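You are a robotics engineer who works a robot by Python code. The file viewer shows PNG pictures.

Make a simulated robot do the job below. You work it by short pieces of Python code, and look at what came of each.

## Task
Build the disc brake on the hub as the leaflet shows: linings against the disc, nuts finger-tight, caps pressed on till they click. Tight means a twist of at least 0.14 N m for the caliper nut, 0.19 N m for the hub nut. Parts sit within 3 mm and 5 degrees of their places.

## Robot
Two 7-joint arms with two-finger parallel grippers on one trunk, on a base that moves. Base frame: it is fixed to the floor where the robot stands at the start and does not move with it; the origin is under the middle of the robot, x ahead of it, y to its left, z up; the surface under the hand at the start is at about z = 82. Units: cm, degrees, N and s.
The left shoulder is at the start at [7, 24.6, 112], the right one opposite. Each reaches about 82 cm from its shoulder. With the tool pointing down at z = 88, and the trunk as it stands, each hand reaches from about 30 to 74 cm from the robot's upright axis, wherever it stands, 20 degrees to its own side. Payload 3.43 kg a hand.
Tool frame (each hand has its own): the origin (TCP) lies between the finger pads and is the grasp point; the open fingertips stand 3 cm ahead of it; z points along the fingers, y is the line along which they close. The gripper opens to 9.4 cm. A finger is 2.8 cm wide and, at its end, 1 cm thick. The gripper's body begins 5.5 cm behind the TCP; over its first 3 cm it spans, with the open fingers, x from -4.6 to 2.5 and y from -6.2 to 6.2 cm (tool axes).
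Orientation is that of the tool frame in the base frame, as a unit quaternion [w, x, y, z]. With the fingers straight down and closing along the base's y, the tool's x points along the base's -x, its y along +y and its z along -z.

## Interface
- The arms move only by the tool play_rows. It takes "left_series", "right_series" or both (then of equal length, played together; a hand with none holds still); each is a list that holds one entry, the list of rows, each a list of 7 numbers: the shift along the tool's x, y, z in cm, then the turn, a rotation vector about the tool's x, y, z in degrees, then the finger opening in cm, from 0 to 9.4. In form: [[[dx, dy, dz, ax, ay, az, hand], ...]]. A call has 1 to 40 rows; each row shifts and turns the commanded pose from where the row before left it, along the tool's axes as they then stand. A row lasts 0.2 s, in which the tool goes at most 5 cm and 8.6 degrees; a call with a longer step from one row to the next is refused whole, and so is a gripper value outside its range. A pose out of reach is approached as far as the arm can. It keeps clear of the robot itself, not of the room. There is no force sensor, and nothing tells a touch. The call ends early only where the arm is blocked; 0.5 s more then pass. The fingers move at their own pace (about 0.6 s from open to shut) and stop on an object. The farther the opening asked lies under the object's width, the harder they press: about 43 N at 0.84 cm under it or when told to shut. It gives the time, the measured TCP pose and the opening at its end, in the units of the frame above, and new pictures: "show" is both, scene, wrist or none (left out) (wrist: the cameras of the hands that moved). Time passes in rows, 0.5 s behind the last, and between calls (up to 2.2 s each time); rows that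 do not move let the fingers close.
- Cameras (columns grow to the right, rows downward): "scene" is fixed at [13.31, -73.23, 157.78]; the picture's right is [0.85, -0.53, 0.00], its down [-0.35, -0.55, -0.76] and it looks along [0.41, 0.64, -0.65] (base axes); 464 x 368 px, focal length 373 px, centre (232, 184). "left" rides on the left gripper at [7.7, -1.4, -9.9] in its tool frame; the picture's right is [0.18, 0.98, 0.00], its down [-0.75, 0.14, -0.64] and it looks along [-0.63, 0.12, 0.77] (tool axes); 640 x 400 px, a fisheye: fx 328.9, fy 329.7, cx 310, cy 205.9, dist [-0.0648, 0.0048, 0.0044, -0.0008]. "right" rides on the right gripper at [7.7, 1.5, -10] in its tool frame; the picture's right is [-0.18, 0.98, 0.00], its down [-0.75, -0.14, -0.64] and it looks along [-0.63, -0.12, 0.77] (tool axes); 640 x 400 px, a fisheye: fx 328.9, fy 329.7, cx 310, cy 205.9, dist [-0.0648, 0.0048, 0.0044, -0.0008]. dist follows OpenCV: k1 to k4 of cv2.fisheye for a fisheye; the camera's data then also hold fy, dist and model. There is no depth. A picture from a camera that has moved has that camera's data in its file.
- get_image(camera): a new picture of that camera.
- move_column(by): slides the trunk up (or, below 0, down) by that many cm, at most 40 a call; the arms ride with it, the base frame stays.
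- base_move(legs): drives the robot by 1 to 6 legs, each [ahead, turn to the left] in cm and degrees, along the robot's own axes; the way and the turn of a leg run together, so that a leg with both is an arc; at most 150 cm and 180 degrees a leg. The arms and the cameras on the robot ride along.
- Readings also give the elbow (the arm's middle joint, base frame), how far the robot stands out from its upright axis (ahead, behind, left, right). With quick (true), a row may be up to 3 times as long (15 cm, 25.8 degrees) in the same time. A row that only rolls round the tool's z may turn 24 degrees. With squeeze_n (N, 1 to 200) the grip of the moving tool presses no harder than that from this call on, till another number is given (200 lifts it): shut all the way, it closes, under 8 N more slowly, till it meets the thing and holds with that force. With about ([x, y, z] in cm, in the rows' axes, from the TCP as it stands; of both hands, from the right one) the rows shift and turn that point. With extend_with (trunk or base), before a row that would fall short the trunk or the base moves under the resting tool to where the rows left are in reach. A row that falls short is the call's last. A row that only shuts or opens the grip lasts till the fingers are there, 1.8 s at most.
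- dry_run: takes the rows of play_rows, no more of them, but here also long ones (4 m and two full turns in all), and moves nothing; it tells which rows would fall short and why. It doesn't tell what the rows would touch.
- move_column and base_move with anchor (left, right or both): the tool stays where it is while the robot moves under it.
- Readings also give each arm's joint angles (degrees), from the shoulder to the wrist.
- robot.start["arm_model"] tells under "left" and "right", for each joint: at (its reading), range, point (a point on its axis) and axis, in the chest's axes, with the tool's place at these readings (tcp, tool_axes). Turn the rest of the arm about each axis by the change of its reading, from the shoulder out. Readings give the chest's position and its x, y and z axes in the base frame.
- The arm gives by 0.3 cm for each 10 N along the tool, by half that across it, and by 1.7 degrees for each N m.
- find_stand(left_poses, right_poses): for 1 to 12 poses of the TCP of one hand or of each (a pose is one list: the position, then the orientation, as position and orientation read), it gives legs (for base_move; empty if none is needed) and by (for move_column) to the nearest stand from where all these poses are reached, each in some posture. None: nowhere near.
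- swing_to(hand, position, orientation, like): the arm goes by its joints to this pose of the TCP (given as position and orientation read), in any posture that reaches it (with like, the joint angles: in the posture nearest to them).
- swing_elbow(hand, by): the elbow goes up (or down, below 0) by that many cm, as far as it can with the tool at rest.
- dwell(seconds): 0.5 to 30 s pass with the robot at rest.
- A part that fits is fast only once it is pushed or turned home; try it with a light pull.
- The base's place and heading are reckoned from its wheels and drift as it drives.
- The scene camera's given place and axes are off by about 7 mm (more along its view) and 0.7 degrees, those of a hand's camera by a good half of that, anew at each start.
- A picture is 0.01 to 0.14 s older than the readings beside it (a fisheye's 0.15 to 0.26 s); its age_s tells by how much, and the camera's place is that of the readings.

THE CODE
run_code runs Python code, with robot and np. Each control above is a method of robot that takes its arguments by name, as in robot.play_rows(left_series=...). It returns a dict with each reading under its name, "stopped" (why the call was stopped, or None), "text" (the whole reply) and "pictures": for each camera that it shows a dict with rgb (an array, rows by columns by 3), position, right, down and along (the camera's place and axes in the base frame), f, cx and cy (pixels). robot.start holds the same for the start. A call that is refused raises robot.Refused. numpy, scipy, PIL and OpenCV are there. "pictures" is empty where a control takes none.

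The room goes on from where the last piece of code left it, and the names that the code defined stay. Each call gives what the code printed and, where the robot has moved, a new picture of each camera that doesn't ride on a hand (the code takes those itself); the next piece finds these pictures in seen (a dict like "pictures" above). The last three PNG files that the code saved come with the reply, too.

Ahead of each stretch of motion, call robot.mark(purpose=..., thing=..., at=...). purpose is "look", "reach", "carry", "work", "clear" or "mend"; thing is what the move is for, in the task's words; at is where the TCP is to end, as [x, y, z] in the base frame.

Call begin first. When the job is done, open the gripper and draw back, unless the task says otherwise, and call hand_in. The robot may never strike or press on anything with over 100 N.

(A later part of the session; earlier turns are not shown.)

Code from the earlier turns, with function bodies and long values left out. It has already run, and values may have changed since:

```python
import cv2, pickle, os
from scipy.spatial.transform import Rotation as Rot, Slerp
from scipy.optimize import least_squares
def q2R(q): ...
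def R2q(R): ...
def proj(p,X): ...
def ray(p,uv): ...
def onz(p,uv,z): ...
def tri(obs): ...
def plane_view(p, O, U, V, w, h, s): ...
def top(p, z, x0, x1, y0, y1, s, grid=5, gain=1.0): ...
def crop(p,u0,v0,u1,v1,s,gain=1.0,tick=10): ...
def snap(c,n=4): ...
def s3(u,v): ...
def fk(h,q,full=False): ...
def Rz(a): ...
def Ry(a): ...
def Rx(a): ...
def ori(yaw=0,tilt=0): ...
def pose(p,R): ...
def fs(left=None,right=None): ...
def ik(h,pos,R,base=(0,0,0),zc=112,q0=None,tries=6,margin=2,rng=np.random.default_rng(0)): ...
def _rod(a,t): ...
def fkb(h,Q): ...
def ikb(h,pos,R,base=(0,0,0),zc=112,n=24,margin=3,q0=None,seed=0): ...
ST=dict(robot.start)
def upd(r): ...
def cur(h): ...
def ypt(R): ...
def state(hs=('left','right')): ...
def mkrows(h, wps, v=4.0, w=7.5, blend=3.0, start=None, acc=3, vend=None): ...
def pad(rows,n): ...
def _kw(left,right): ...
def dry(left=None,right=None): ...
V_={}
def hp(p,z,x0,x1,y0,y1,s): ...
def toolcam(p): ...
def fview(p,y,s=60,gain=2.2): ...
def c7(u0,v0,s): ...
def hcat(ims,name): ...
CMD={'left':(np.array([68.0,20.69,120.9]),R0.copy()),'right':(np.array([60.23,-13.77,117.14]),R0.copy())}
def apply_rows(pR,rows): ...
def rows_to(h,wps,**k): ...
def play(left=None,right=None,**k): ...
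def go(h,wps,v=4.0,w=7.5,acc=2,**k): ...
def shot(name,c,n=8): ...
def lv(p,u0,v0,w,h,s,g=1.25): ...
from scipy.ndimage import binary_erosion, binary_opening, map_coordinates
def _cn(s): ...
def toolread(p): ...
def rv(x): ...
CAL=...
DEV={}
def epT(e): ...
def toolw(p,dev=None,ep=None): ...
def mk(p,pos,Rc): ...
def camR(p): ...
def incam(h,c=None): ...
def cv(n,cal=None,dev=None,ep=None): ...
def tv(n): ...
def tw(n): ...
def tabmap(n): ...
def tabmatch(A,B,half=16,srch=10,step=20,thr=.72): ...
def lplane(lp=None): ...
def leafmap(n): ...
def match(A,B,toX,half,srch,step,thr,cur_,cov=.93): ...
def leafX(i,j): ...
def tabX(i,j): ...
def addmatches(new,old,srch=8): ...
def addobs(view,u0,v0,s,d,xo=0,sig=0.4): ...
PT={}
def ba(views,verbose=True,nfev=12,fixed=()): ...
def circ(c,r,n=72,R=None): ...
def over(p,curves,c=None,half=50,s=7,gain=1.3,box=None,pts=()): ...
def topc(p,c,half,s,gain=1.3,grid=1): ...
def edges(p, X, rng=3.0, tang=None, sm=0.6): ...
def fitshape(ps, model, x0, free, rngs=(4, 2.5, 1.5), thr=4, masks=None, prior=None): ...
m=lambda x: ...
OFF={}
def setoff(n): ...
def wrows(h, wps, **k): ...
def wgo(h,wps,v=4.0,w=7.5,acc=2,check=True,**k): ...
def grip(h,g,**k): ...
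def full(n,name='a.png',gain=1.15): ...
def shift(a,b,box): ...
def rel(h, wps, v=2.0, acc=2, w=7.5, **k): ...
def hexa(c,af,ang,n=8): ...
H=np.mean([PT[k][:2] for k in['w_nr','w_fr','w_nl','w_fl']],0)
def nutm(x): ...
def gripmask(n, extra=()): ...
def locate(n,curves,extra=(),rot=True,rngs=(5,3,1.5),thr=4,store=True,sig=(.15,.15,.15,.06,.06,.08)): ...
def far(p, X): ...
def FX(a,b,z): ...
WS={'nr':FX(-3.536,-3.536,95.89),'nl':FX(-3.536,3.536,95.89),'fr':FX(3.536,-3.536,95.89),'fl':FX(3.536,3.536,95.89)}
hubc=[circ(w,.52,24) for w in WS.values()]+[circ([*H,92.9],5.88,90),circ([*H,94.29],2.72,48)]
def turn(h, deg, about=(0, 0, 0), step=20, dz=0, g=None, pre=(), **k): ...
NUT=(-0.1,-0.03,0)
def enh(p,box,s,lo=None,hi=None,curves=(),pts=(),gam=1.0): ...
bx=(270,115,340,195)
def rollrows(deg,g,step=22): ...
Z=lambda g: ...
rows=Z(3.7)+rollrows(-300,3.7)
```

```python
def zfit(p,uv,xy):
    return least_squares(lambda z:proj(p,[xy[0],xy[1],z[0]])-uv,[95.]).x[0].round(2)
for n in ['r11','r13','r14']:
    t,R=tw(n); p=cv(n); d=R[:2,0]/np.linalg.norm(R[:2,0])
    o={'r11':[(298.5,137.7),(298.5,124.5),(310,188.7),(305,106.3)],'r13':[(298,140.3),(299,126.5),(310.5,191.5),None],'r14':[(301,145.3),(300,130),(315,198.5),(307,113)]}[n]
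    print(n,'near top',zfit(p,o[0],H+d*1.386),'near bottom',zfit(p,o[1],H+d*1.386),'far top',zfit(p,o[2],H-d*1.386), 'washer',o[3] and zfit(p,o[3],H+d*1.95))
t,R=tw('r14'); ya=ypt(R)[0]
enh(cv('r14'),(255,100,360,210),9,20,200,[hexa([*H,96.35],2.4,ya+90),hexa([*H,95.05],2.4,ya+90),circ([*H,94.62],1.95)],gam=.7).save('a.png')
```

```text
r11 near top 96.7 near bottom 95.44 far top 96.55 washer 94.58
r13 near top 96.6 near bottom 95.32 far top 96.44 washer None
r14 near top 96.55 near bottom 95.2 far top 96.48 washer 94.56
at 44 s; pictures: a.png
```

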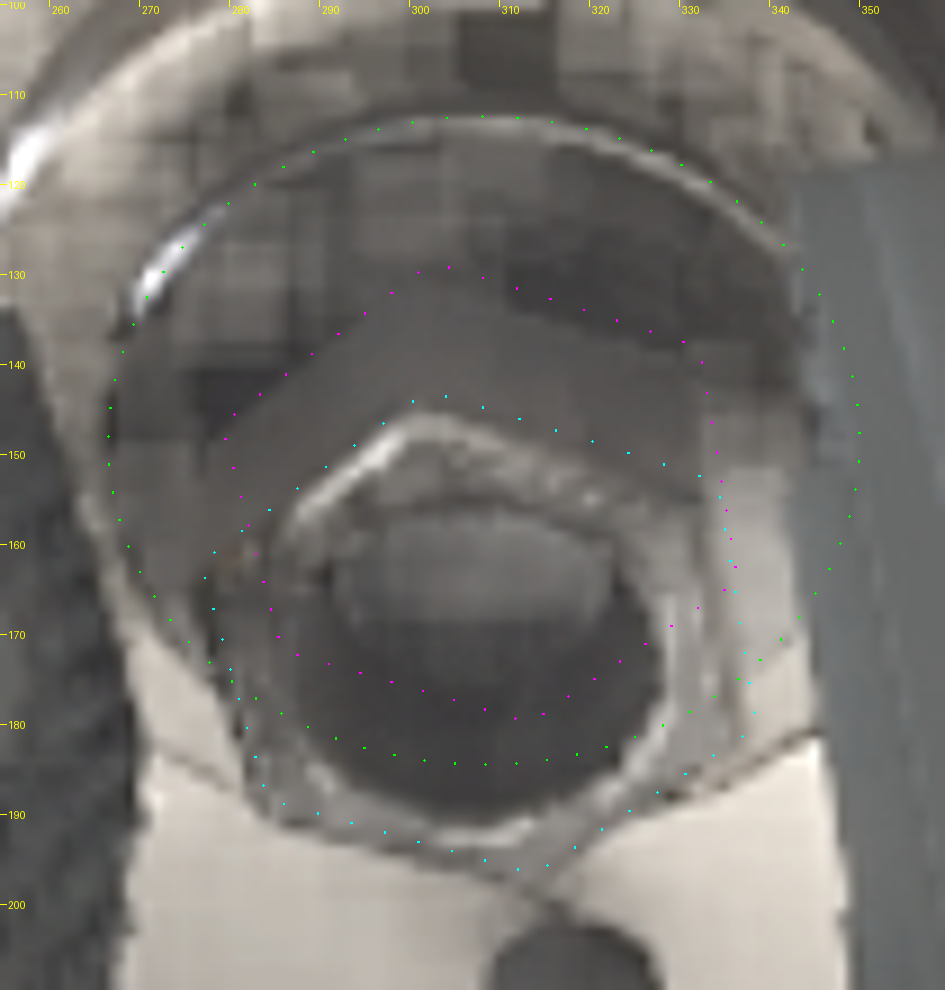

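```python
rows=[[0,0,-.3,0,0,-8,3.7],[0,0,-.3,0,0,-8,3.7]]+rollrows(-44,3.7)+Z(0)+[[0,0,.35,0,0,5,0]]+rollrows(355,0,20)
print(len(rows)); dry(right=rows)
play(right=rows)
shot('r15','right',16); shot('l15','left',16); locate('r15',hubc)
hcat([enh(cv('r13'),bx,9,20,100,[circ([*H,95.76],.7,36)]),enh(cv('r15'),bx,9,20,100,[circ([*H,95.76],.7,36)])],'a.png')
hcat([enh(cv(n),(245,120,315,190),10,40,170) for n in('l13','l15')],'b.png')
```

```text
25
DRY every row is in reach
right cmd [60.23 21.47 97.97] meas-cmd [-0.18  0.14  0.29] rot [0.07 0.09 0.11] gap 2.35 q [132. -16.  62.  82. -17. -77. 167.] chest z 111.98
r15 tool [59.94 21.53 98.18] [-69.78  -0.11  -0.06] dev [-0.09 -0.07 -0.01  0.01  0.    0.02] n 82 mad 0.46 | tool-cmd [-0.28  0.07  0.21] [0.09 0.09 0.22]
at 50 s; pictures: scene, a.png, b.png
```

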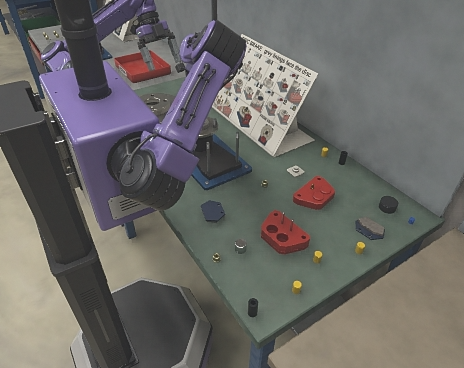

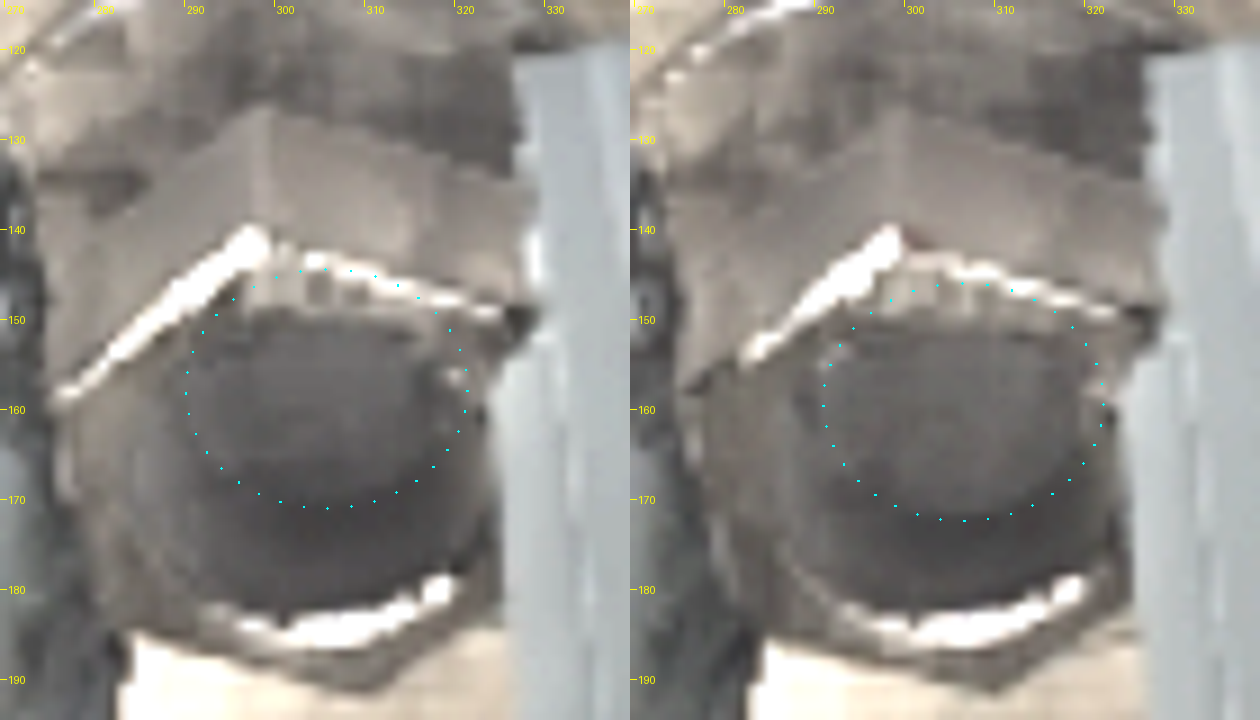

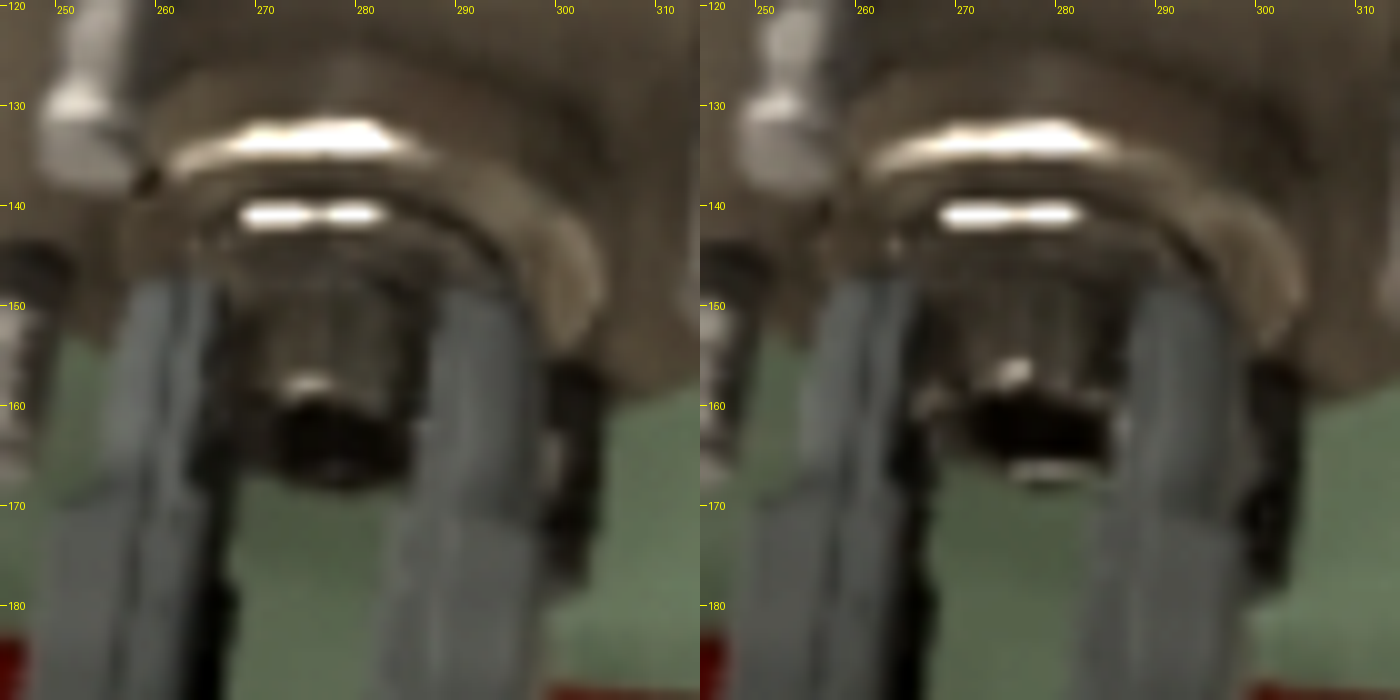

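```python
def shift(a,b,box,sm=1.0):
    u0,v0,u1,v1=box; f=lambda x:cv2.GaussianBlur(np.log(x.astype(np.float32).mean(2)+10),(0,0),sm)
    A,B=f(a),f(b); u,v=np.meshgrid(np.arange(u0,u1),np.arange(v0,v1)); T=A[v0:v1,u0:u1]; T=(T-T.mean())/T.std()
    def r(x):
        I=map_coordinates(B,[v+x[1],u+x[0]],order=3,prefilter=False); return ((I-I.mean())/I.std()-T).ravel()
    s=least_squares(r,[.01,.01],loss='soft_l1',f_scale=.2,diff_step=None,x_scale=1,jac='3-point'); return s.x.round(2)
A,B=V_['r13']['rgb'],V_['r15']['rgb']
print('nut',shift(A,B,(284,178,324,194)),shift(A,B,(282,122,324,150)),'spigot',shift(A,B,(260,85,350,115)),'flange',shift(A,B,(250,15,370,45)))
A,B=V_['l13']['rgb'],V_['l15']['rgb']
print('L hub',shift(A,B,(240,95,325,143)),'nut',shift(A,B,(269,156,284,172)),'fingers',shift(A,B,(250,175,305,215)))
for n in('r13','r15'): print(V_[n]['rgb'][160:184,300:310].mean((1,2)).round(0))
for n in('l13','l15'): print(V_[n]['rgb'][138:174,274:281].mean((1,2)).round(0))
```

```text
nut [ 0.05 -0.09] [0.4  0.38] spigot [0.71 2.04] flange [1.38 2.04]
L hub [-0.1   0.13] nut [ 0.28 -1.36] fingers [ 0.12 -0.17]
[51. 51. 51. 50. 50. 49. 46. 46. 45. 45. 43. 42. 42. 42. 42. 43. 44. 45. 46. 46. 46. 45. 48. 79.]
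[52. 52. 52. 52. 52. 52. 51. 51. 50. 49. 48. 47. 43. 42. 42. 43. 43. 44. 45. 46. 46. 45. 50. 86.]
[ 64.  64. 113. 170. 105.  68.  68.  68.  68.  69.  71.  67.  65.  66.  67.  68.  69.  69.  71.  81.  93.  76.  57.  47.  45.  45.  45.  46.  51.  54.  56.
  70.  78.  80.  80.  80.]
[ 66.  64. 116. 179. 109.  67.  65.  66.  62.  61.  64.  64.  65.  65.  66.  67.  68.  71.  88.  90.  76.  57.  46.  43.  43.  43.  42.  49.  76.  83.  72.
  76.  80.  80.  80.  79.]
at 50 s; pictures: none, as the robot has not moved
```

```python
def stroke(h,back,fwd,og=3.7,dz=.1):
    rows=Z(og)+rollrows(-back,og,23)+Z(0)+rollrows(fwd,0,21)
    return play(**{h:rows})
stroke('right',360,360)
shot('r16','right',16); shot('l16','left',16); locate('r16',hubc)
def cmp(a,b):
    A,B=V_['r'+a]['rgb'],V_['r'+b]['rgb']
    print('nut',shift(A,B,(284,178,324,196)),shift(A,B,(282,122,324,152)),'spigot',shift(A,B,(260,85,350,115)),'flange',shift(A,B,(250,15,370,45)))
    A,B=V_['l'+a]['rgb'],V_['l'+b]['rgb']
    print('L hub',shift(A,B,(240,95,325,143)),'nut',shift(A,B,(269,154,284,172)),'fingers',shift(A,B,(250,175,305,215)))
cmp('15','16')
hcat([enh(cv('r16'),bx,9,20,100,[circ([*H,95.76],.7,36)]),enh(cv('l16'),(245,120,315,190),10,40,170)],'a.png')
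```

```text
right cmd [60.23 21.47 97.97] meas-cmd [-0.26  0.01 -0.08] rot [0.13 0.19 0.11] gap 2.36 q [133. -16.  61.  83. -16. -76. 166.] chest z 112.06
r16 tool [59.97 21.51 97.8 ] [-69.86  -0.19  -0.12] dev [-0.02  0.07 -0.14 -0.01 -0.01  0.01] n 82 mad 0.37 | tool-cmd [-0.26  0.04 -0.17] [0.14 0.18 0.14]
nut [-0.21  2.55] [-0.18  1.58] spigot [-0.75  1.64] flange [-0.66 -0.04]
L hub [-0.75  0.21] nut [-0.47 -0.86] fingers [-0.31 -2.31]
at 60 s; pictures: scene, a.png
```

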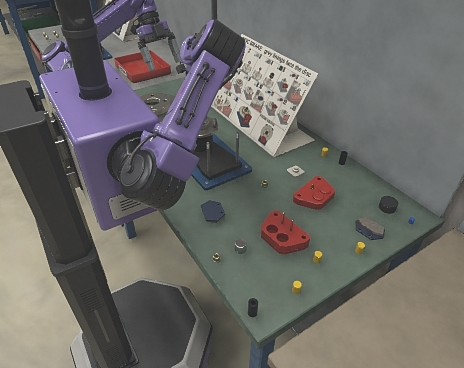

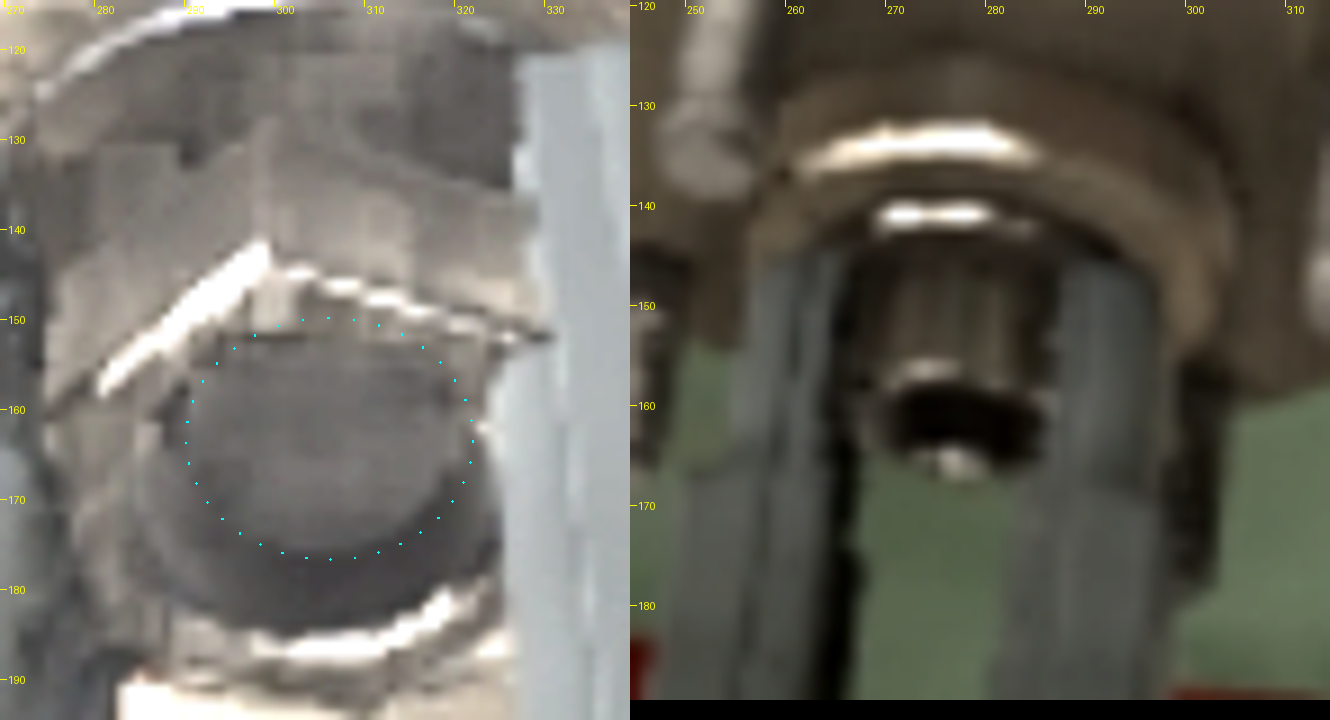

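```python
def nutz(n,o):
    t,R=tw(n); p=cv(n); d=R[:2,0]/np.linalg.norm(R[:2,0])
    print(n,'near top',zfit(p,o[0],H+d*1.386),'near bottom',zfit(p,o[1],H+d*1.386),'far top',zfit(p,o[2],H-d*1.386), 'washer',o[3] and zfit(p,o[3],H+d*1.95))
nutz('r15',[(298.3,140.3),(299,126.5),(310,191.5),None]); nutz('r16',[(298.5,141.8),(299,127.8),(310.5,193.7),None])
rows=Z(3.7)+[[0,0,-.3,0,0,-8,3.7]]+rollrows(-352,3.7,23)+Z(0)+rollrows(360,0,21)
play(right=rows)
shot('r17','right',16); shot('l17','left',16); locate('r17',hubc); cmp('16','17')
hcat([enh(cv('r17'),(265,105,345,200),8,20,100,[circ([*H,95.76],.7,36)]),enh(cv('l17'),(245,120,315,190),10,40,170)],'a.png')
```

```text
r15 near top 96.46 near bottom 95.16 far top 96.34 washer None
r16 near top 96.26 near bottom 94.96 far top 96.15 washer None
right cmd [60.23 21.47 98.27] meas-cmd [-0.27  0.13 -0.09] rot [ 0.09 -0.07  0.36] gap 2.36 q [133. -16.  62.  82. -16. -77. 167.] chest z 112.02
r17 tool [59.95 21.54 98.09] [-69.71  -0.08   0.05] dev [ 0.02 -0.04 -0.07 -0.01 -0.   -0.03] n 85 mad 0.38 | tool-cmd [-0.28  0.07 -0.18] [ 0.09 -0.02  0.29]
nut [ 0.82 -5.81] [ 0.01 -4.43] spigot [ 0.42 -1.72] flange [ 0.1  -0.27]
L hub [-0.13 -0.25] nut [-0.27 -1.21] fingers [-0.56  1.69]
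at 70 s; pictures: scene, a.png
```

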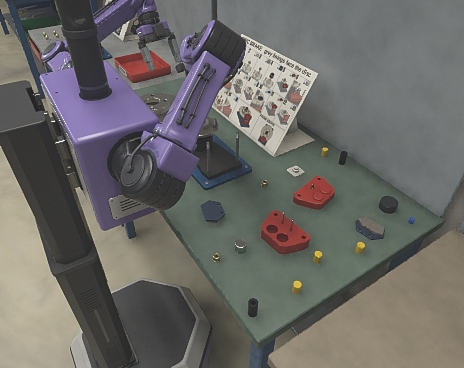

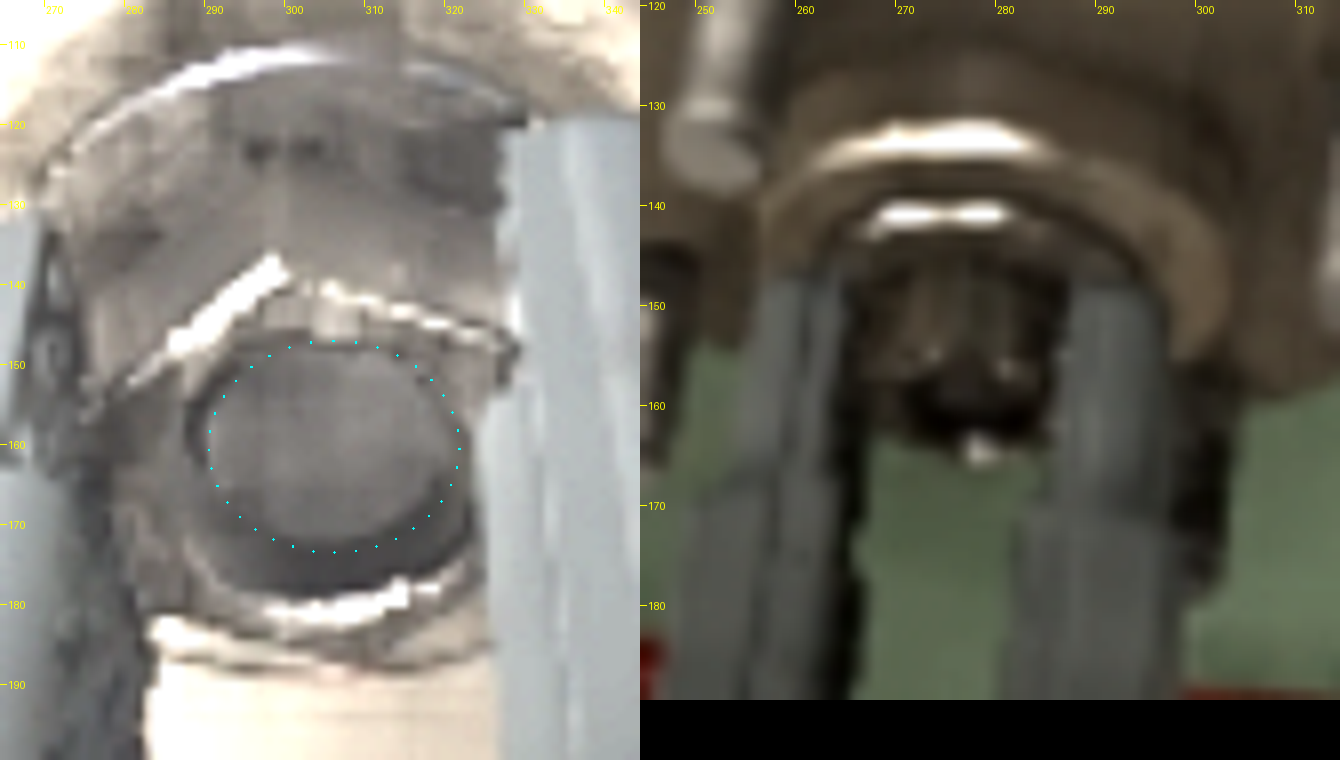

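```python
nutz('r17',[(298.7,136.5),(299,123),(310,187),(303,110)])
def lagz(h): return np.degrees(Rot.from_matrix(cur(h)[1]@CMD[h][1].T).as_rotvec())[2]
def tight(h,g0): return ST[h+'_finger_gap']>g0+.05 or lagz(h)>.8
play(right=Z(3.7)+rollrows(-360,3.7,23)+Z(0)+rollrows(240,0,21))
for i in range(2):
    if tight('right',2.36): break
    play(right=rollrows(60,0,20))
shot('r18','right',16); shot('l18','left',16); locate('r18',hubc)
hcat([enh(cv('r18'),(265,105,345,200),8,20,100,[circ([*H,95.76],.7,36)]),enh(cv('l18'),(245,120,315,190),10,40,170)],'a.png')
```

```text
r17 near top 96.02 near bottom 94.69 far top 95.9 washer 94.42
right cmd [60.23 21.47 98.27] meas-cmd [-0.18  0.    0.1 ] rot [ 0.1  -0.21  0.57] gap 2.63 q [123. -12.  71.  83. -29. -85.  57.] chest z 112.03
r18 tool [60.05 21.52 98.34] [50.52  0.19 -0.11] dev [-0.02  0.05  0.   -0.01  0.01  0.02] n 101 mad 0.39 | tool-cmd [-0.17  0.05  0.07] [ 0.07 -0.21  0.52]
at 79 s; pictures: scene, a.png
```

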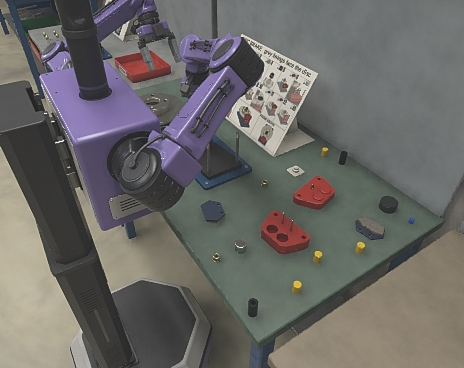

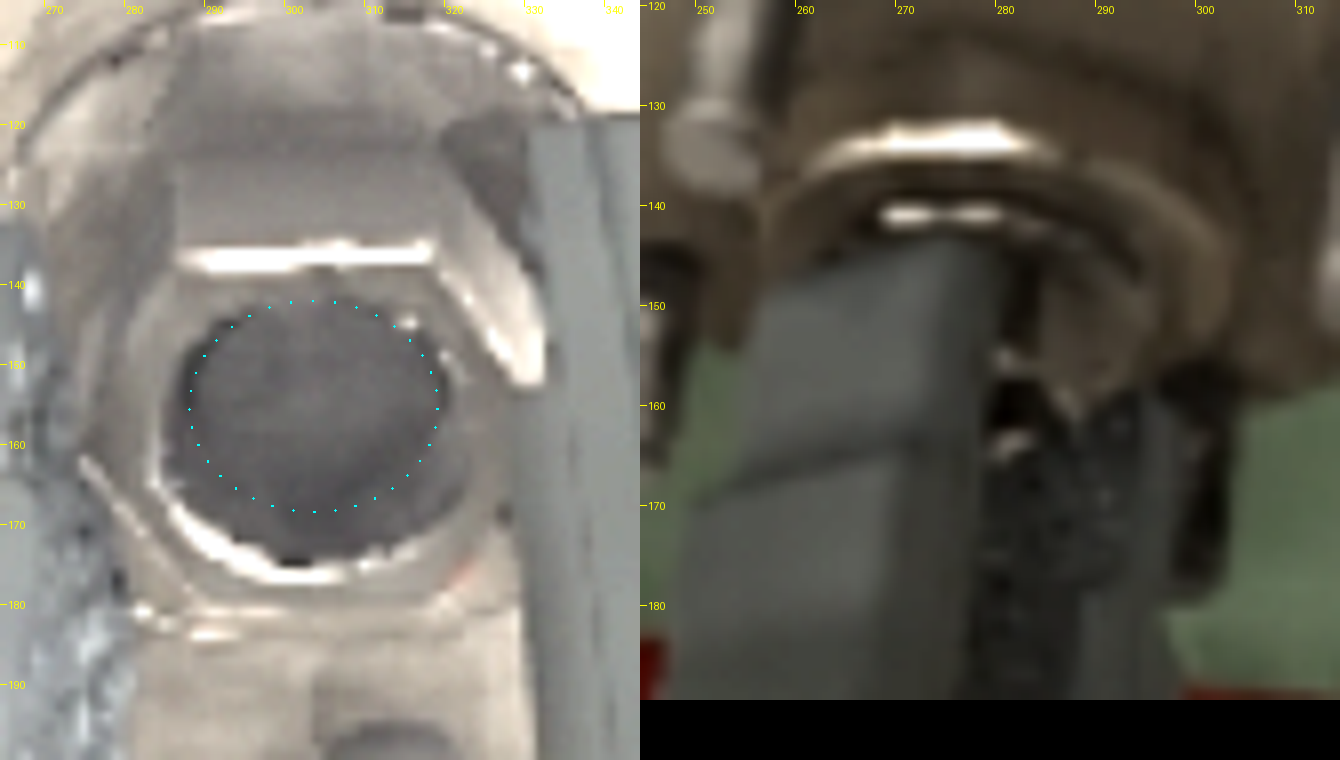

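```python
def cyl(p,c,r,h,n=72):
    # visible outline of an upright cylinder, c = centre of its base: top rim, near half of base rim, the two sides
    c=np.asarray(c,float); d=(p['position']-c)[:2]; L=np.linalg.norm(d); a0=np.arctan2(d[1],d[0]); da=np.arccos(min(r/L,1))
    a=a0+np.linspace(-da,da,n//2); base=c+np.stack([r*np.cos(a),r*np.sin(a),0*a],1); k=(np.arange(8)+.5)/8
    s1=base[-1]+np.outer(k,[0,0,h]); s0=base[0]+np.outer(k[::-1],[0,0,h])
    a=a0+np.linspace(da,2*np.pi-da,n//2); tp=c+np.stack([r*np.cos(a),r*np.sin(a),0*a+h],1)
    return np.concatenate([base,s1,tp,s0])
def fitcyl(ns,x0,free=(0,1,3,4),rngs=(6,4,2.5,1.5),thr=3,cam=cv,mask=True):
    # x: cx,cy,z_base,r,h
    x=np.array(x0,float); free=list(free); ps=[cam(n) for n in ns]; ms=[gripmask(n) for n in ns]
    for rng in rngs:
        E=[]
        for p,m in zip(ps,ms):
            X=cyl(p,x[:3],x[3],x[4]); e,nn,s=edges(p,X,rng); uv=np.clip(proj(p,X).round().astype(int),0,[639,399])
            E.append((e,nn,(s>thr)&(m[uv[:,1],uv[:,0]] if mask else True)))
        def f(y):
            xx=x.copy(); xx[free]=y
            return np.concatenate([((proj(p,cyl(p,xx[:3],xx[3],xx[4]))-e)*nn).sum(1)[m] for p,(e,nn,m) in zip(ps,E)])
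        s=least_squares(f,x[free],loss='cauchy',f_scale=.5); x[free]=s.x
    print('cyl',x,'n',len(s.fun),'mad',round(np.median(np.abs(s.fun))*1.48,2)); return x
def showcyl(ns,x,half=30,s=7,name='a.png',gain=1.4):
    hcat([over(cv(n),[cyl(cv(n),x[:3],x[3],x[4])],x[:3]+[0,0,x[4]/2],half,s,gain) for n in ns],name)
ZT=CAL['zt']
bc=fitcyl(['r1','l1','r2'],[92,-31.3,ZT,2.6,3]); showcyl(['r1','l1','r2'],bc)
for base,zc in [((22.55,5.8,0),112),((22.55,5.8,0),108)]:
  for tilt in(0,10,15,20):
    e,Q=ikb('right',(bc[0],bc[1],86),ori(-10,tilt),base,zc,n=20); print(zc,tilt,e.min().round(2),Q[e.argmin()].round(0))
```

```text
cyl [ 92.73 -32.02  81.93   3.95   1.49] n 94 mad 0.36
112 0 1.71 [  79.   21.  113.   19.  -81. -101.   38.]
112 10 0.0 [ 99.  18.  21.  31.  -7. -71.  24.]
112 15 0.0 [104.  23.  25.  44. -20. -59.  27.]
112 20 0.0 [100.  35.  50.  52. -54. -59.  40.]
108 0 1.47 [ 96.  14.  14.  17.  11. -92.  28.]
108 10 0.0 [105.   7. -16.  35.  35. -72.  14.]
108 15 0.0 [106.  29.  39.  46. -34. -67.  34.]
108 20 0.0 [107.  34.  43.  55. -47. -61.  39.]
at 79 s; pictures: a.png
```

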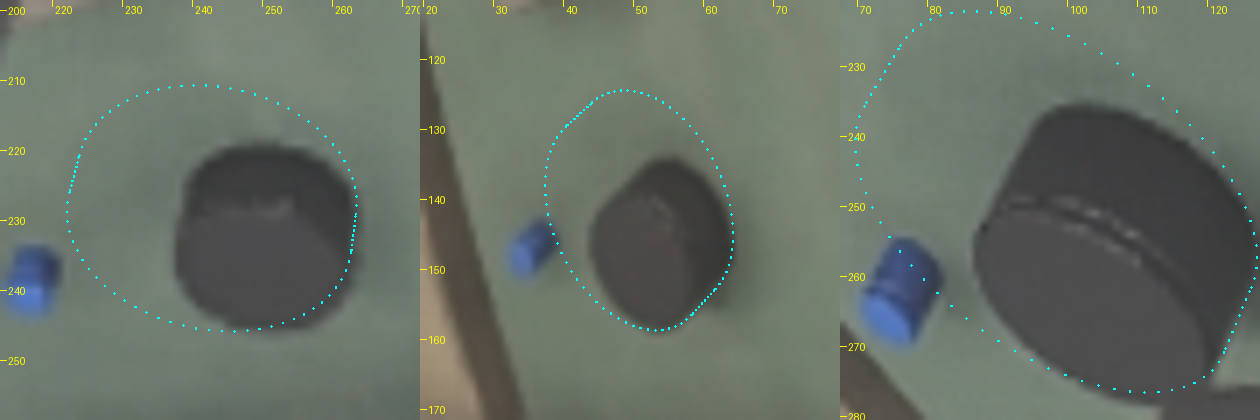

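```python
print(tri([(cv('r1'),(250.5,236.5)),(cv('l1'),(51,149)),(cv('r2'),(103,263))]))
bc=fitcyl(['r1','l1','r2'],[92.5,-30.4,ZT,2.5,2.8],rngs=(3,2,1.5)); showcyl(['r1','l1','r2'],bc)
X,e=tri([(cv('r1'),(217.5,241)),(cv('l1'),(34,148.5)),(cv('r2'),(75.5,266))]);print(X,e)
bl=fitcyl(['r1','l1','r2'],[X[0],X[1],ZT,.75,X[2]-ZT],rngs=(2,1.5)); showcyl(['r1','l1','r2'],bl,15,14,'b.png')
```

```text
(array([ 93.25, -30.42,  84.46]), [0.2375860732535458, 0.4992739405332378, 1.1015224954739193])
cyl [ 93.52 -30.63  81.93   2.43   2.49] n 223 mad 0.24
[ 94.39 -37.93  83.44] [0.1501099853841471, 0.42172477720948015, 0.5994929715103557]
cyl [ 94.43 -38.1   81.93   0.66   1.51] n 227 mad 0.3
at 79 s; pictures: a.png, b.png
```

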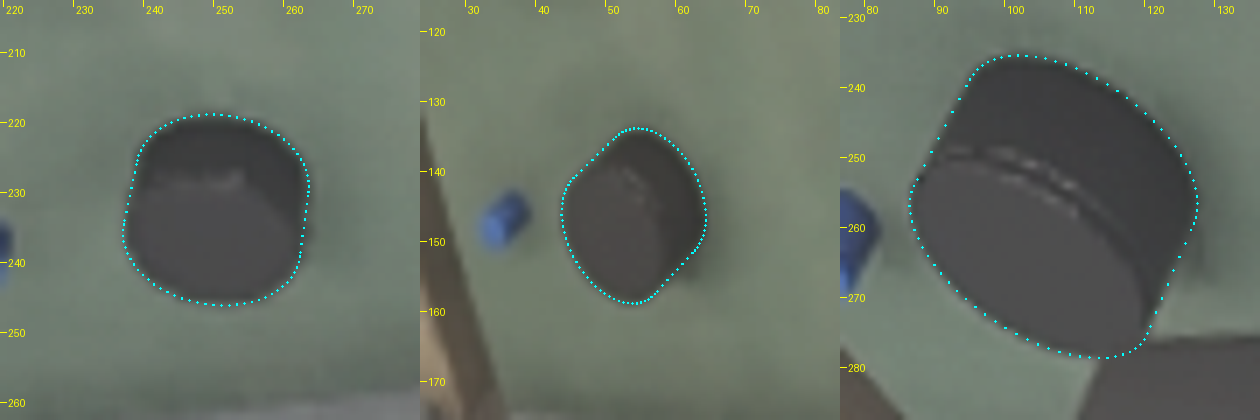

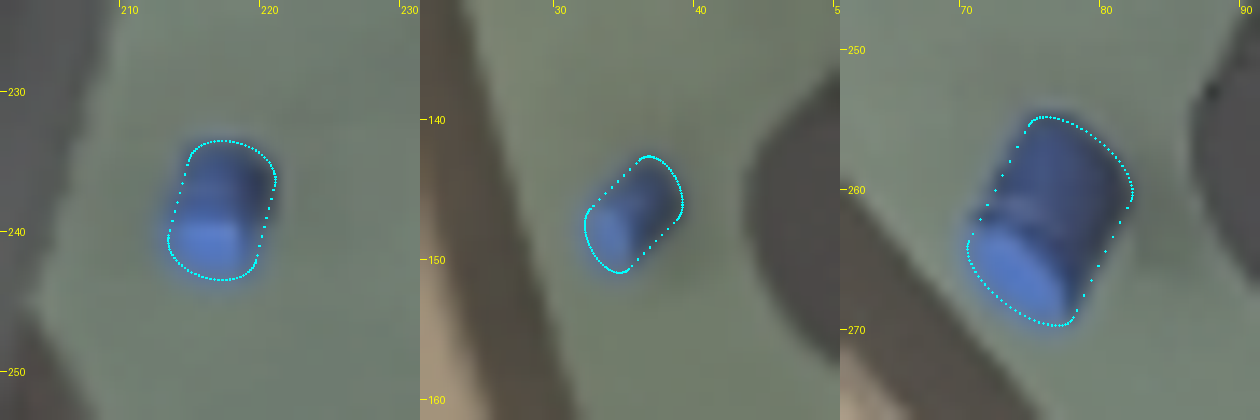

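```python
def tcp_for(pt,R,tz,tx=0): return np.array(pt,float)-R@np.array([tx,0,tz])
OFF['right']=(np.array([-0.1,0.08,0.15]),np.eye(3))
robot.mark(purpose='clear',thing='hub nut',at=[60.1,21.5,102])
play(right=Z(3.9)+rows_to('right',[(CMD['right'][0]+[0,0,3.5],None,3.9)],v=2.5,acc=1.5)[0:0]+[[0,0,-1,0,0,0,3.9],[0,0,-1.6,0,0,0,3.9],[0,0,-.9,0,0,0,3.9]],squeeze_n=200)
shot('r19','right',8); shot('l19','left',8)
Rg=ori(-10,15); G=tcp_for([bc[0],bc[1],83.7],Rg,2.07); print(G)
robot.mark(purpose='reach',thing='black cap',at=[float(x) for x in G])
wgo('right',[((64,12,104),ori(35,3),5),((84,-20,98),ori(0,12),6.6),(G+[-1,0,5],Rg,6.6)],v=4.5)
shot('r20','right'); setoff('r20')
x=fitcyl(['r20'],bc,free=(0,1),rngs=(6,4,2,1.5)); 
hcat([over(cv('r20'),[cyl(cv('r20'),x[:3],x[3],x[4])],x[:3],80,4,1.5),enh(cv('l19'),(245,120,315,190),9,40,170)],'a.png')
```

```text
right cmd [ 60.23  21.47 101.77] meas-cmd [-0.07  0.07  0.2 ] rot [ 0.3  -0.37  0.05] gap 3.92 q [126. -11.  72.  81. -24. -89.  57.] chest z 112.03
[ 92.99 -30.53  85.7 ]
right cmd [ 92.09 -30.61  90.55] meas-cmd [-0.01  0.26  0.03] rot [-0.02 -0.1   0.4 ] gap 6.51 q [105.  32.  49.  51. -45. -70.  41.] chest z 112.16
r20 tool [ 92.15 -30.38  90.58] [-9.58 15.03 -0.05] off [0.06 0.24 0.03] [-0.05 -0.02  0.4 ]
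cyl [ 93.64 -30.54  81.93   2.43   2.49] n 74 mad 0.43
at 84 s; pictures: scene, a.png
```

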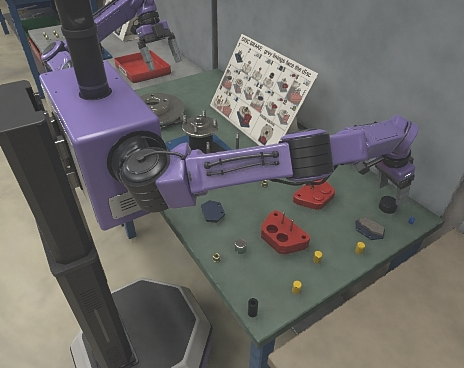

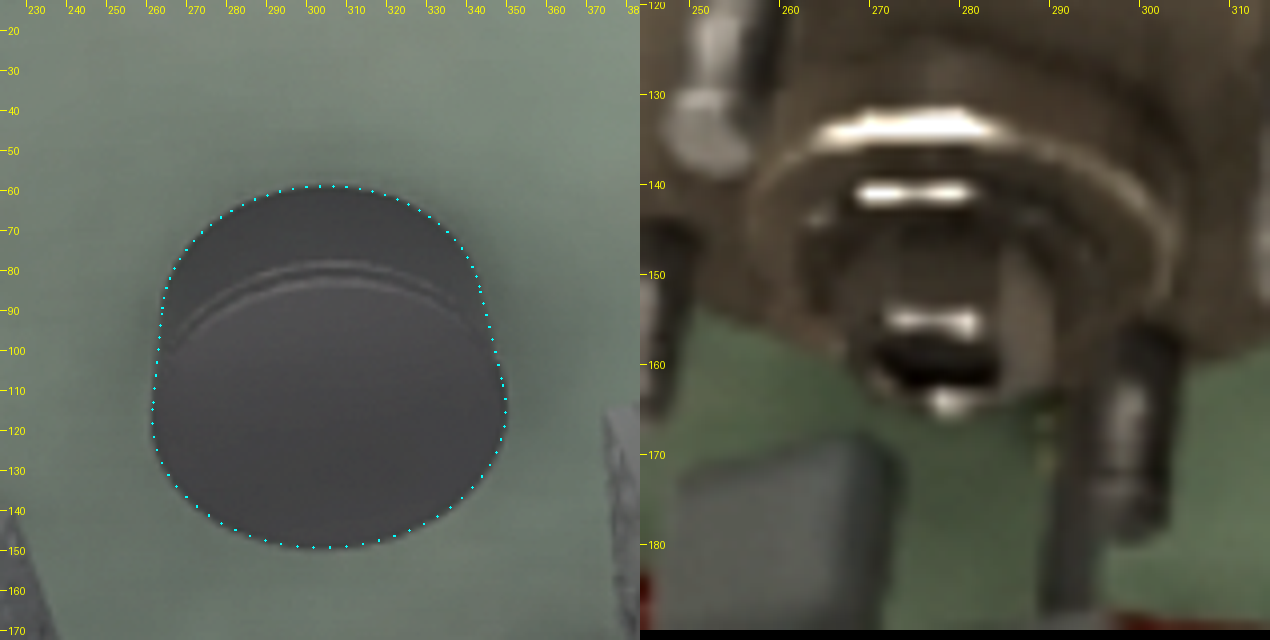

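```python
bc[:2]=x[:2]; G=tcp_for([bc[0],bc[1],83.7],Rg,2.07)
wgo('right',[(G+[0,0,2],Rg,6.2),(G,Rg,6.2,1.5)],v=2.5)
grip('right',0)
shot('r21','right'); setoff('r21')
x=fitcyl(['r21'],bc,free=(0,1),rngs=(6,4,2,1.5)); x3=fitcyl(['r21'],x,free=(0,1,2),rngs=(2,1.5))
over(cv('r21'),[cyl(cv('r21'),x[:3],x[3],x[4])],x[:3]+[0,0,1.2],80,5,1.5).save('a.png')
def inhand(n,X,Rp=np.eye(3)):
    t,R=tw(n); return R.T@(np.asarray(X,float)-t),R.T@Rp
def tool_for(X,Rp,ih):
    R=Rp@ih[1].T; return np.asarray(X,float)-R@ih[0],R
IH=inhand('r21',x[:3]); print(IH[0])
```

```text
right cmd [ 93.05 -30.69  85.67] meas-cmd [0.09 0.27 0.14] rot [-0.11 -0.13  0.21] gap 6.22 q [ 98.  28.  49.  43. -44. -66.  37.] chest z 112.16
right cmd [ 93.05 -30.69  85.67] meas-cmd [0.11 0.29 0.12] rot [-0.11 -0.13  0.21] gap 4.78 q [ 98.  28.  49.  43. -44. -66.  37.] chest z 112.16
r21 tool [ 93.13 -30.41  85.72] [-10.1   15.1   -0.06] off [0.08 0.27 0.05] [-0.12 -0.1   0.29]
cyl [ 93.56 -30.51  81.93   2.43   2.49] n 34 mad 0.4
cyl [ 93.46 -30.46  82.1    2.43   2.49] n 43 mad 0.35
[ 0.56 -0.02  3.77]
at 87 s; pictures: scene, a.png
```

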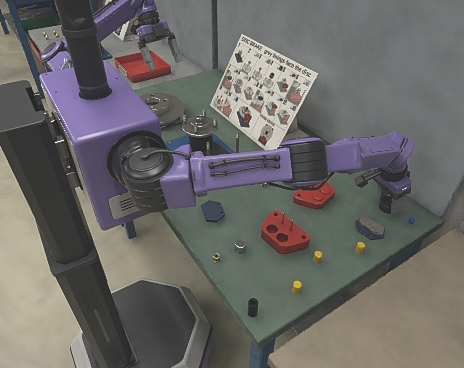

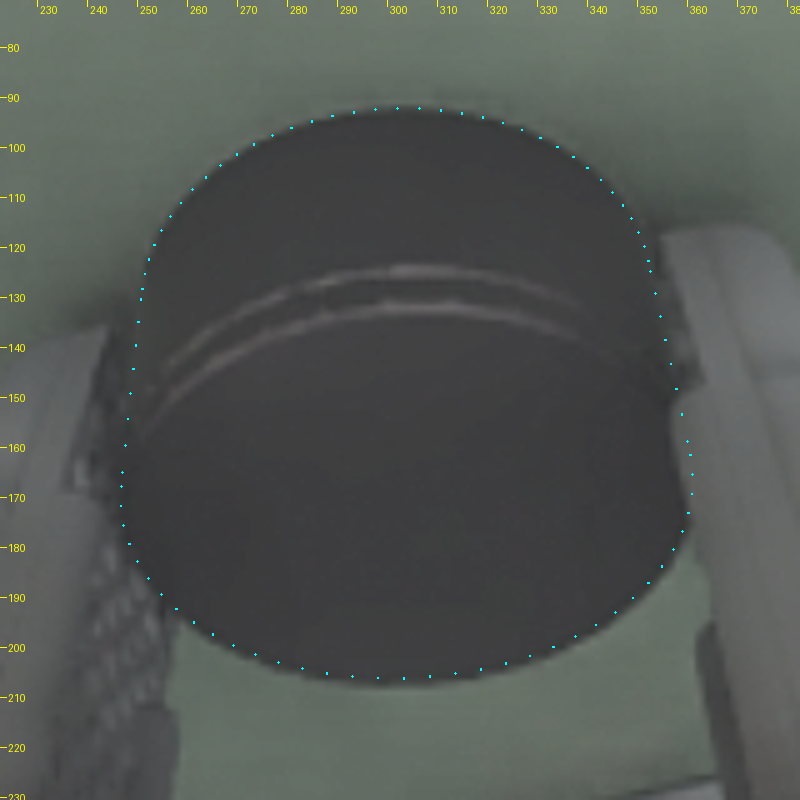

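```python
Rp=Rz(11.5); T,RT=tool_for([*H,96.9],Rp,IH); print(T,ypt(RT))
robot.mark(purpose='carry',thing='black cap',at=[float(x) for x in T-[0,0,2.6]])
OFF['right']=(np.array([-0.1,0.12,0.25]),np.eye(3))
wgo('right',[(G+[-.3,0,4],None,None,2.5),((82,-18,99),Rg),((63,15,104),RT),(T+[0,0,2.2],RT),(T,RT,None,1.5)],v=4.5)
shot('r22','right'); shot('l22','left')
lhub=[circ(w,.52,24) for w in WS.values()]+[circ([*H,92.9],5.88,90)]
def capbox(ih,r,h): return ih[0]+np.concatenate([circ([0,0,0],r,16),circ([0,0,h],r,16)])@ih[1].T
t,R=locate('r22',hubc,extra=[capbox(IH,2.43,2.5)]); C=t+R@IH[0]; print('cap',C,'target',H)
print('in-hand shift',shift(V_['r21']['rgb'],V_['r22']['rgb'],(270,115,340,145)))
def bolts(n):  # locate the left camera on the blue plate's bolts + flange
    return locate(n,[circ(PT[k],.62,18) for k in('b_nl','b_fl')]+lhub,rngs=(2.5,1.5),sig=(.1,.1,.1,.08,.08,.08))
hcat([over(cv('r22'),hubc+[cyl(cv('r22'),C,2.43,2.49)],box=(195,10,425,225),s=4,gain=1.1),over(cv('l22'),[cyl(cv('l22'),C,2.43,2.49),circ([*H,94.29],2.72)],box=(235,115,325,205),s=8,gain=1.5)],'a.png')
```

```text
[ 59.61  21.49 100.69] [ 1.4  15.1  -0.06]
right cmd [ 59.71  21.37 100.44] meas-cmd [-0.2   0.11  0.12] rot [-0.04 -0.08  0.22] gap 4.78 q [140. -15.  66.  92. -32. -72. 107.] chest z 111.91
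r22 tool [ 59.51  21.37 100.48] [ 1.7  15.15 -0.2 ] dev [ 0.03  0.01 -0.08 -0.01 -0.    0.  ] n 72 mad 0.4 | tool-cmd [-0.19 -0.    0.04] [-0.14 -0.05  0.26]
cap [59.96 21.35 96.69] target [60.05 21.48]
in-hand shift [-0.37  0.03]
at 91 s; pictures: scene, a.png
```

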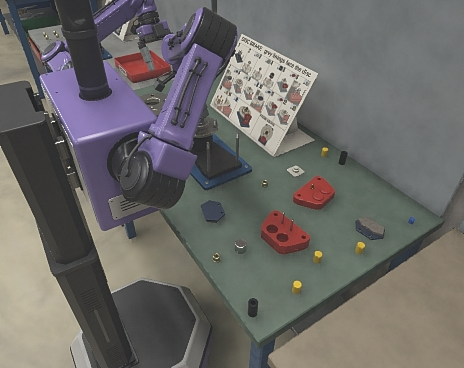

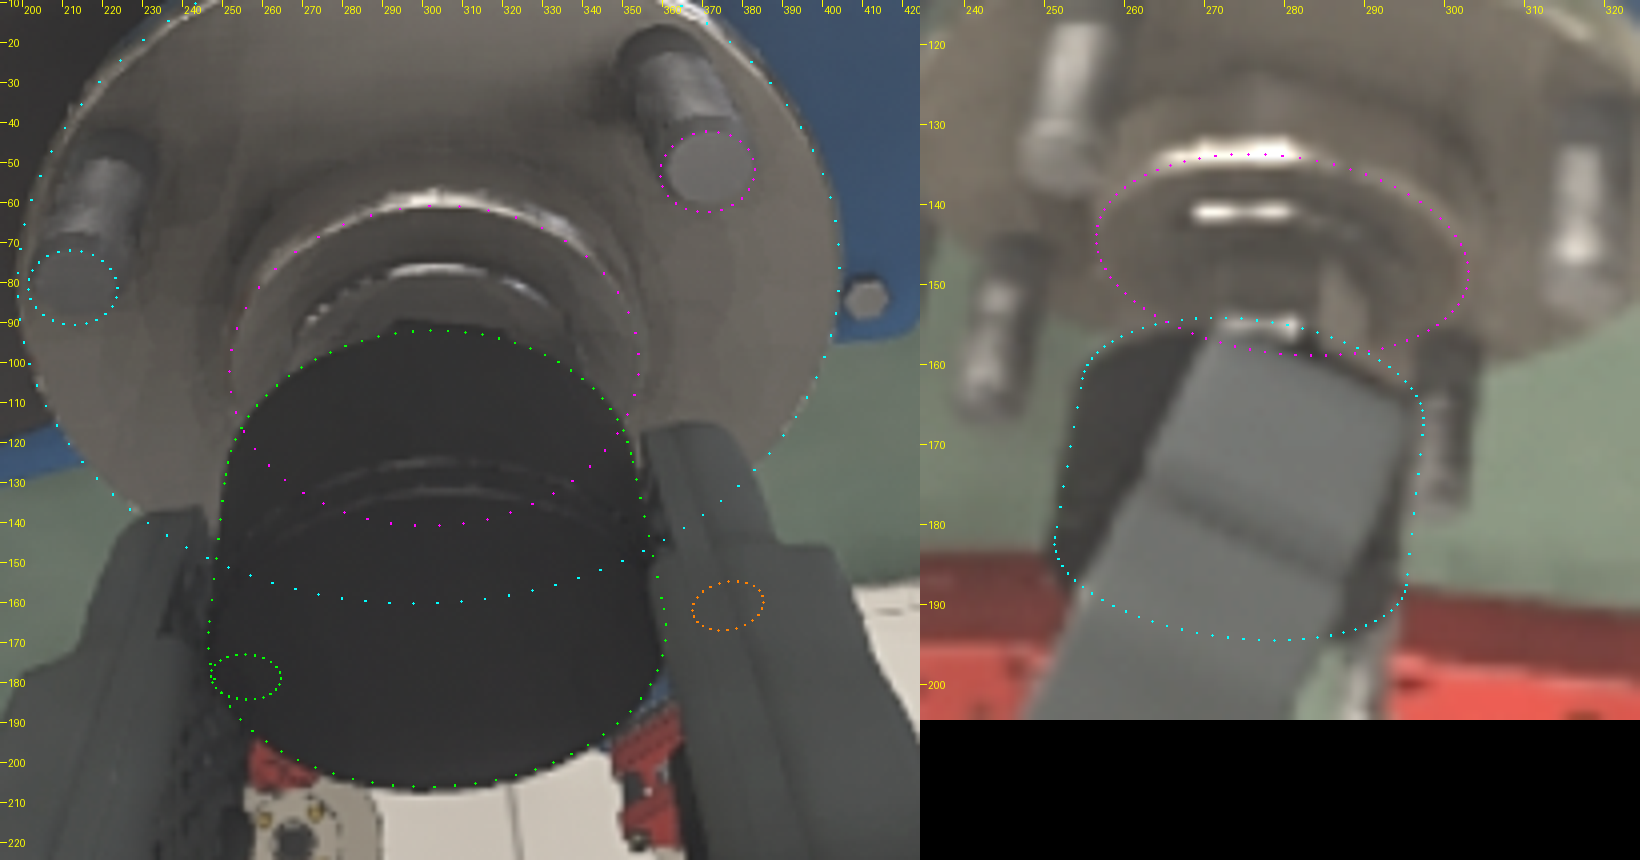

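```python
def track(n,ref,boxes,sig=(.15,.15,.15,.1,.1,.1),zs=None):
    # pose of view n from patch shifts against a located view of nearly the same pose; boxes: (u0,v0,u1,v1,z)
    pr=cv(ref); Xs=[];Us=[]
    for b in boxes:
        c=np.array([(b[0]+b[2]-1)/2,(b[1]+b[3]-1)/2]); Xs.append(onz(pr,c,b[4])); Us.append(c+shift(V_[ref]['rgb'],V_[n]['rgb'],b[:4]))
    Xs=np.array(Xs);Us=np.array(Us)
    s=least_squares(lambda d:np.r_[((proj(cv(n,dev=d),Xs)-Us)/.15).ravel(),d/np.array(sig)],np.zeros(6),loss='soft_l1'); DEV[n]=s.x
    print(n,'dev',s.x,'res',np.abs(s.fun[:-6]).max().round(1))
LB=[(238,5,262,27,83.5),(358,38,388,62,83.5),(300,5,360,40,82.8),(255,95,315,112,92.5),(150,20,180,52,84),(520,25,550,60,84),(430,105,470,140,85),(545,130,585,165,92)]
track('l22','l5',LB)
def fitheld(ns,x0,free=(0,1,2),**k): return fitcyl(ns,x0,free=free,**k)
Lm=gripmask
def rightblock(n_left,n_right,pad=.15):
    # mask of the other hand's fingers in a view
    t,R=tw(n_right); g=V_[n_right]['gap']/2; m=np.zeros((400,640),np.uint8); p=cv(n_left)
    for s in(-1,1):
        for (y1,z0,z1) in((1.15,0,3.0),(1.9,-6,.4)):
            Xs=np.array([[x,s*y,z] for x in(-1.4-pad,1.4+pad) for y in(g,g+y1) for z in(z0,z1)])@R.T+t
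            cv2.fillConvexPoly(m,cv2.convexHull(proj(p,Xs).round().astype(np.int32)),1)
    return cv2.dilate(m,np.ones((3,3)))==0
EXTRA={}
_gm=gripmask
def gripmask(n,extra=()):
    m=_gm(n,extra); return m&EXTRA[n] if n in EXTRA else m
EXTRA['l22']=rightblock('l22','r22')
x=fitcyl(['r22','l22'],[*C,2.43,2.49],free=(0,1,2),rngs=(3,2,1.5))
hcat([over(cv('l22'),[cyl(cv('l22'),x[:3],2.43,2.49),circ([*H,94.29],2.72)],box=(235,115,325,205),s=8,gain=1.5)],'a.png')
```

```text
l22 dev [ 0.11  0.02  0.02 -0.06  0.1  -0.04] res 8.4
cyl [59.89 21.37 96.82  2.43  2.49] n 64 mad 0.29
at 91 s; pictures: a.png
```

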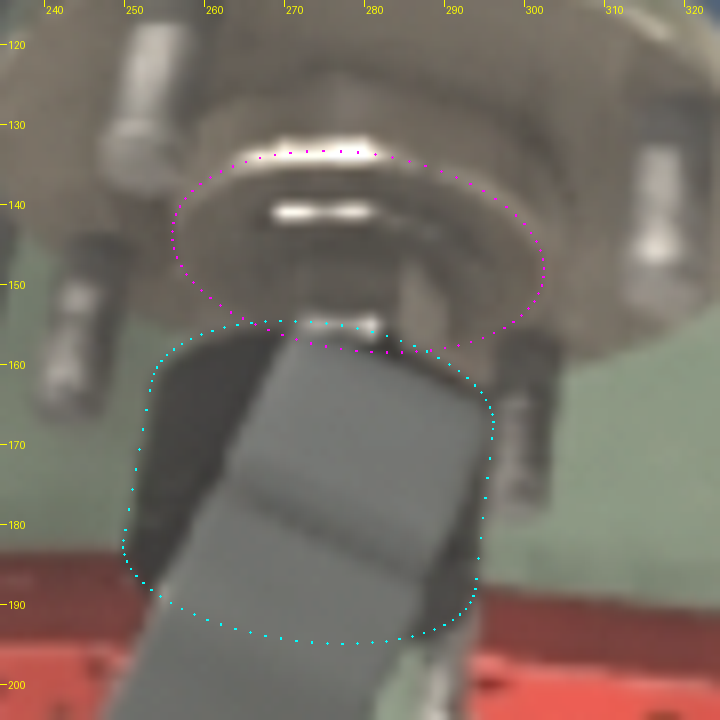

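```python
IH=inhand('r22',x[:3],Rp); print(IH[0])
rel('right',[((.17,.11,-.9),),((.17,.11,-2.55),None,.7)],v=1)
def capcheck(k,ih,r,h,curves,lref=True):
    shot('r'+k,'right'); shot('l'+k,'left'); track('l'+k,'l5',LB)
    t,R=locate('r'+k,curves,extra=[capbox(ih,r,h)]); C=t+R@ih[0]; print('part by hand',C); EXTRA['l'+k]=rightblock('l'+k,'r'+k)
    return C
C=capcheck('23',IH,2.43,2.49,hubc); print('slip',shift(V_['r22']['rgb'],V_['r23']['rgb'],(270,115,340,145)))
def two(k,C,r,h,rb=(215,60,395,225),lb=(235,110,325,200)):
    hcat([over(cv('r'+k),[cyl(cv('r'+k),C,r,h)],box=rb,s=4,gain=1.4),over(cv('l'+k),[cyl(cv('l'+k),C,r,h)],box=lb,s=8,gain=1.5)],'a.png')
two('23',C,2.43,2.49)
```

```text
[0.6  0.   3.63]
right cmd [59.88 21.48 97.89] meas-cmd [-0.26  0.13  0.3 ] rot [-0.04 -0.08  0.22] gap 4.78 q [135. -15.  66.  92. -38. -72. 110.] chest z 111.99
l23 dev [ 0.08  0.07 -0.05 -0.18  0.19 -0.  ] res 40.5
r23 tool [59.62 21.5  98.27] [ 1.64 15.19 -0.13] dev [ 0.03 -0.04  0.02  0.   -0.   -0.  ] n 63 mad 0.31 | tool-cmd [-0.26  0.02  0.38] [-0.07 -0.09  0.23]
part by hand [59.99 21.51 94.61]
slip [ 0.46 -0.  ]
at 93 s; pictures: scene, a.png
```

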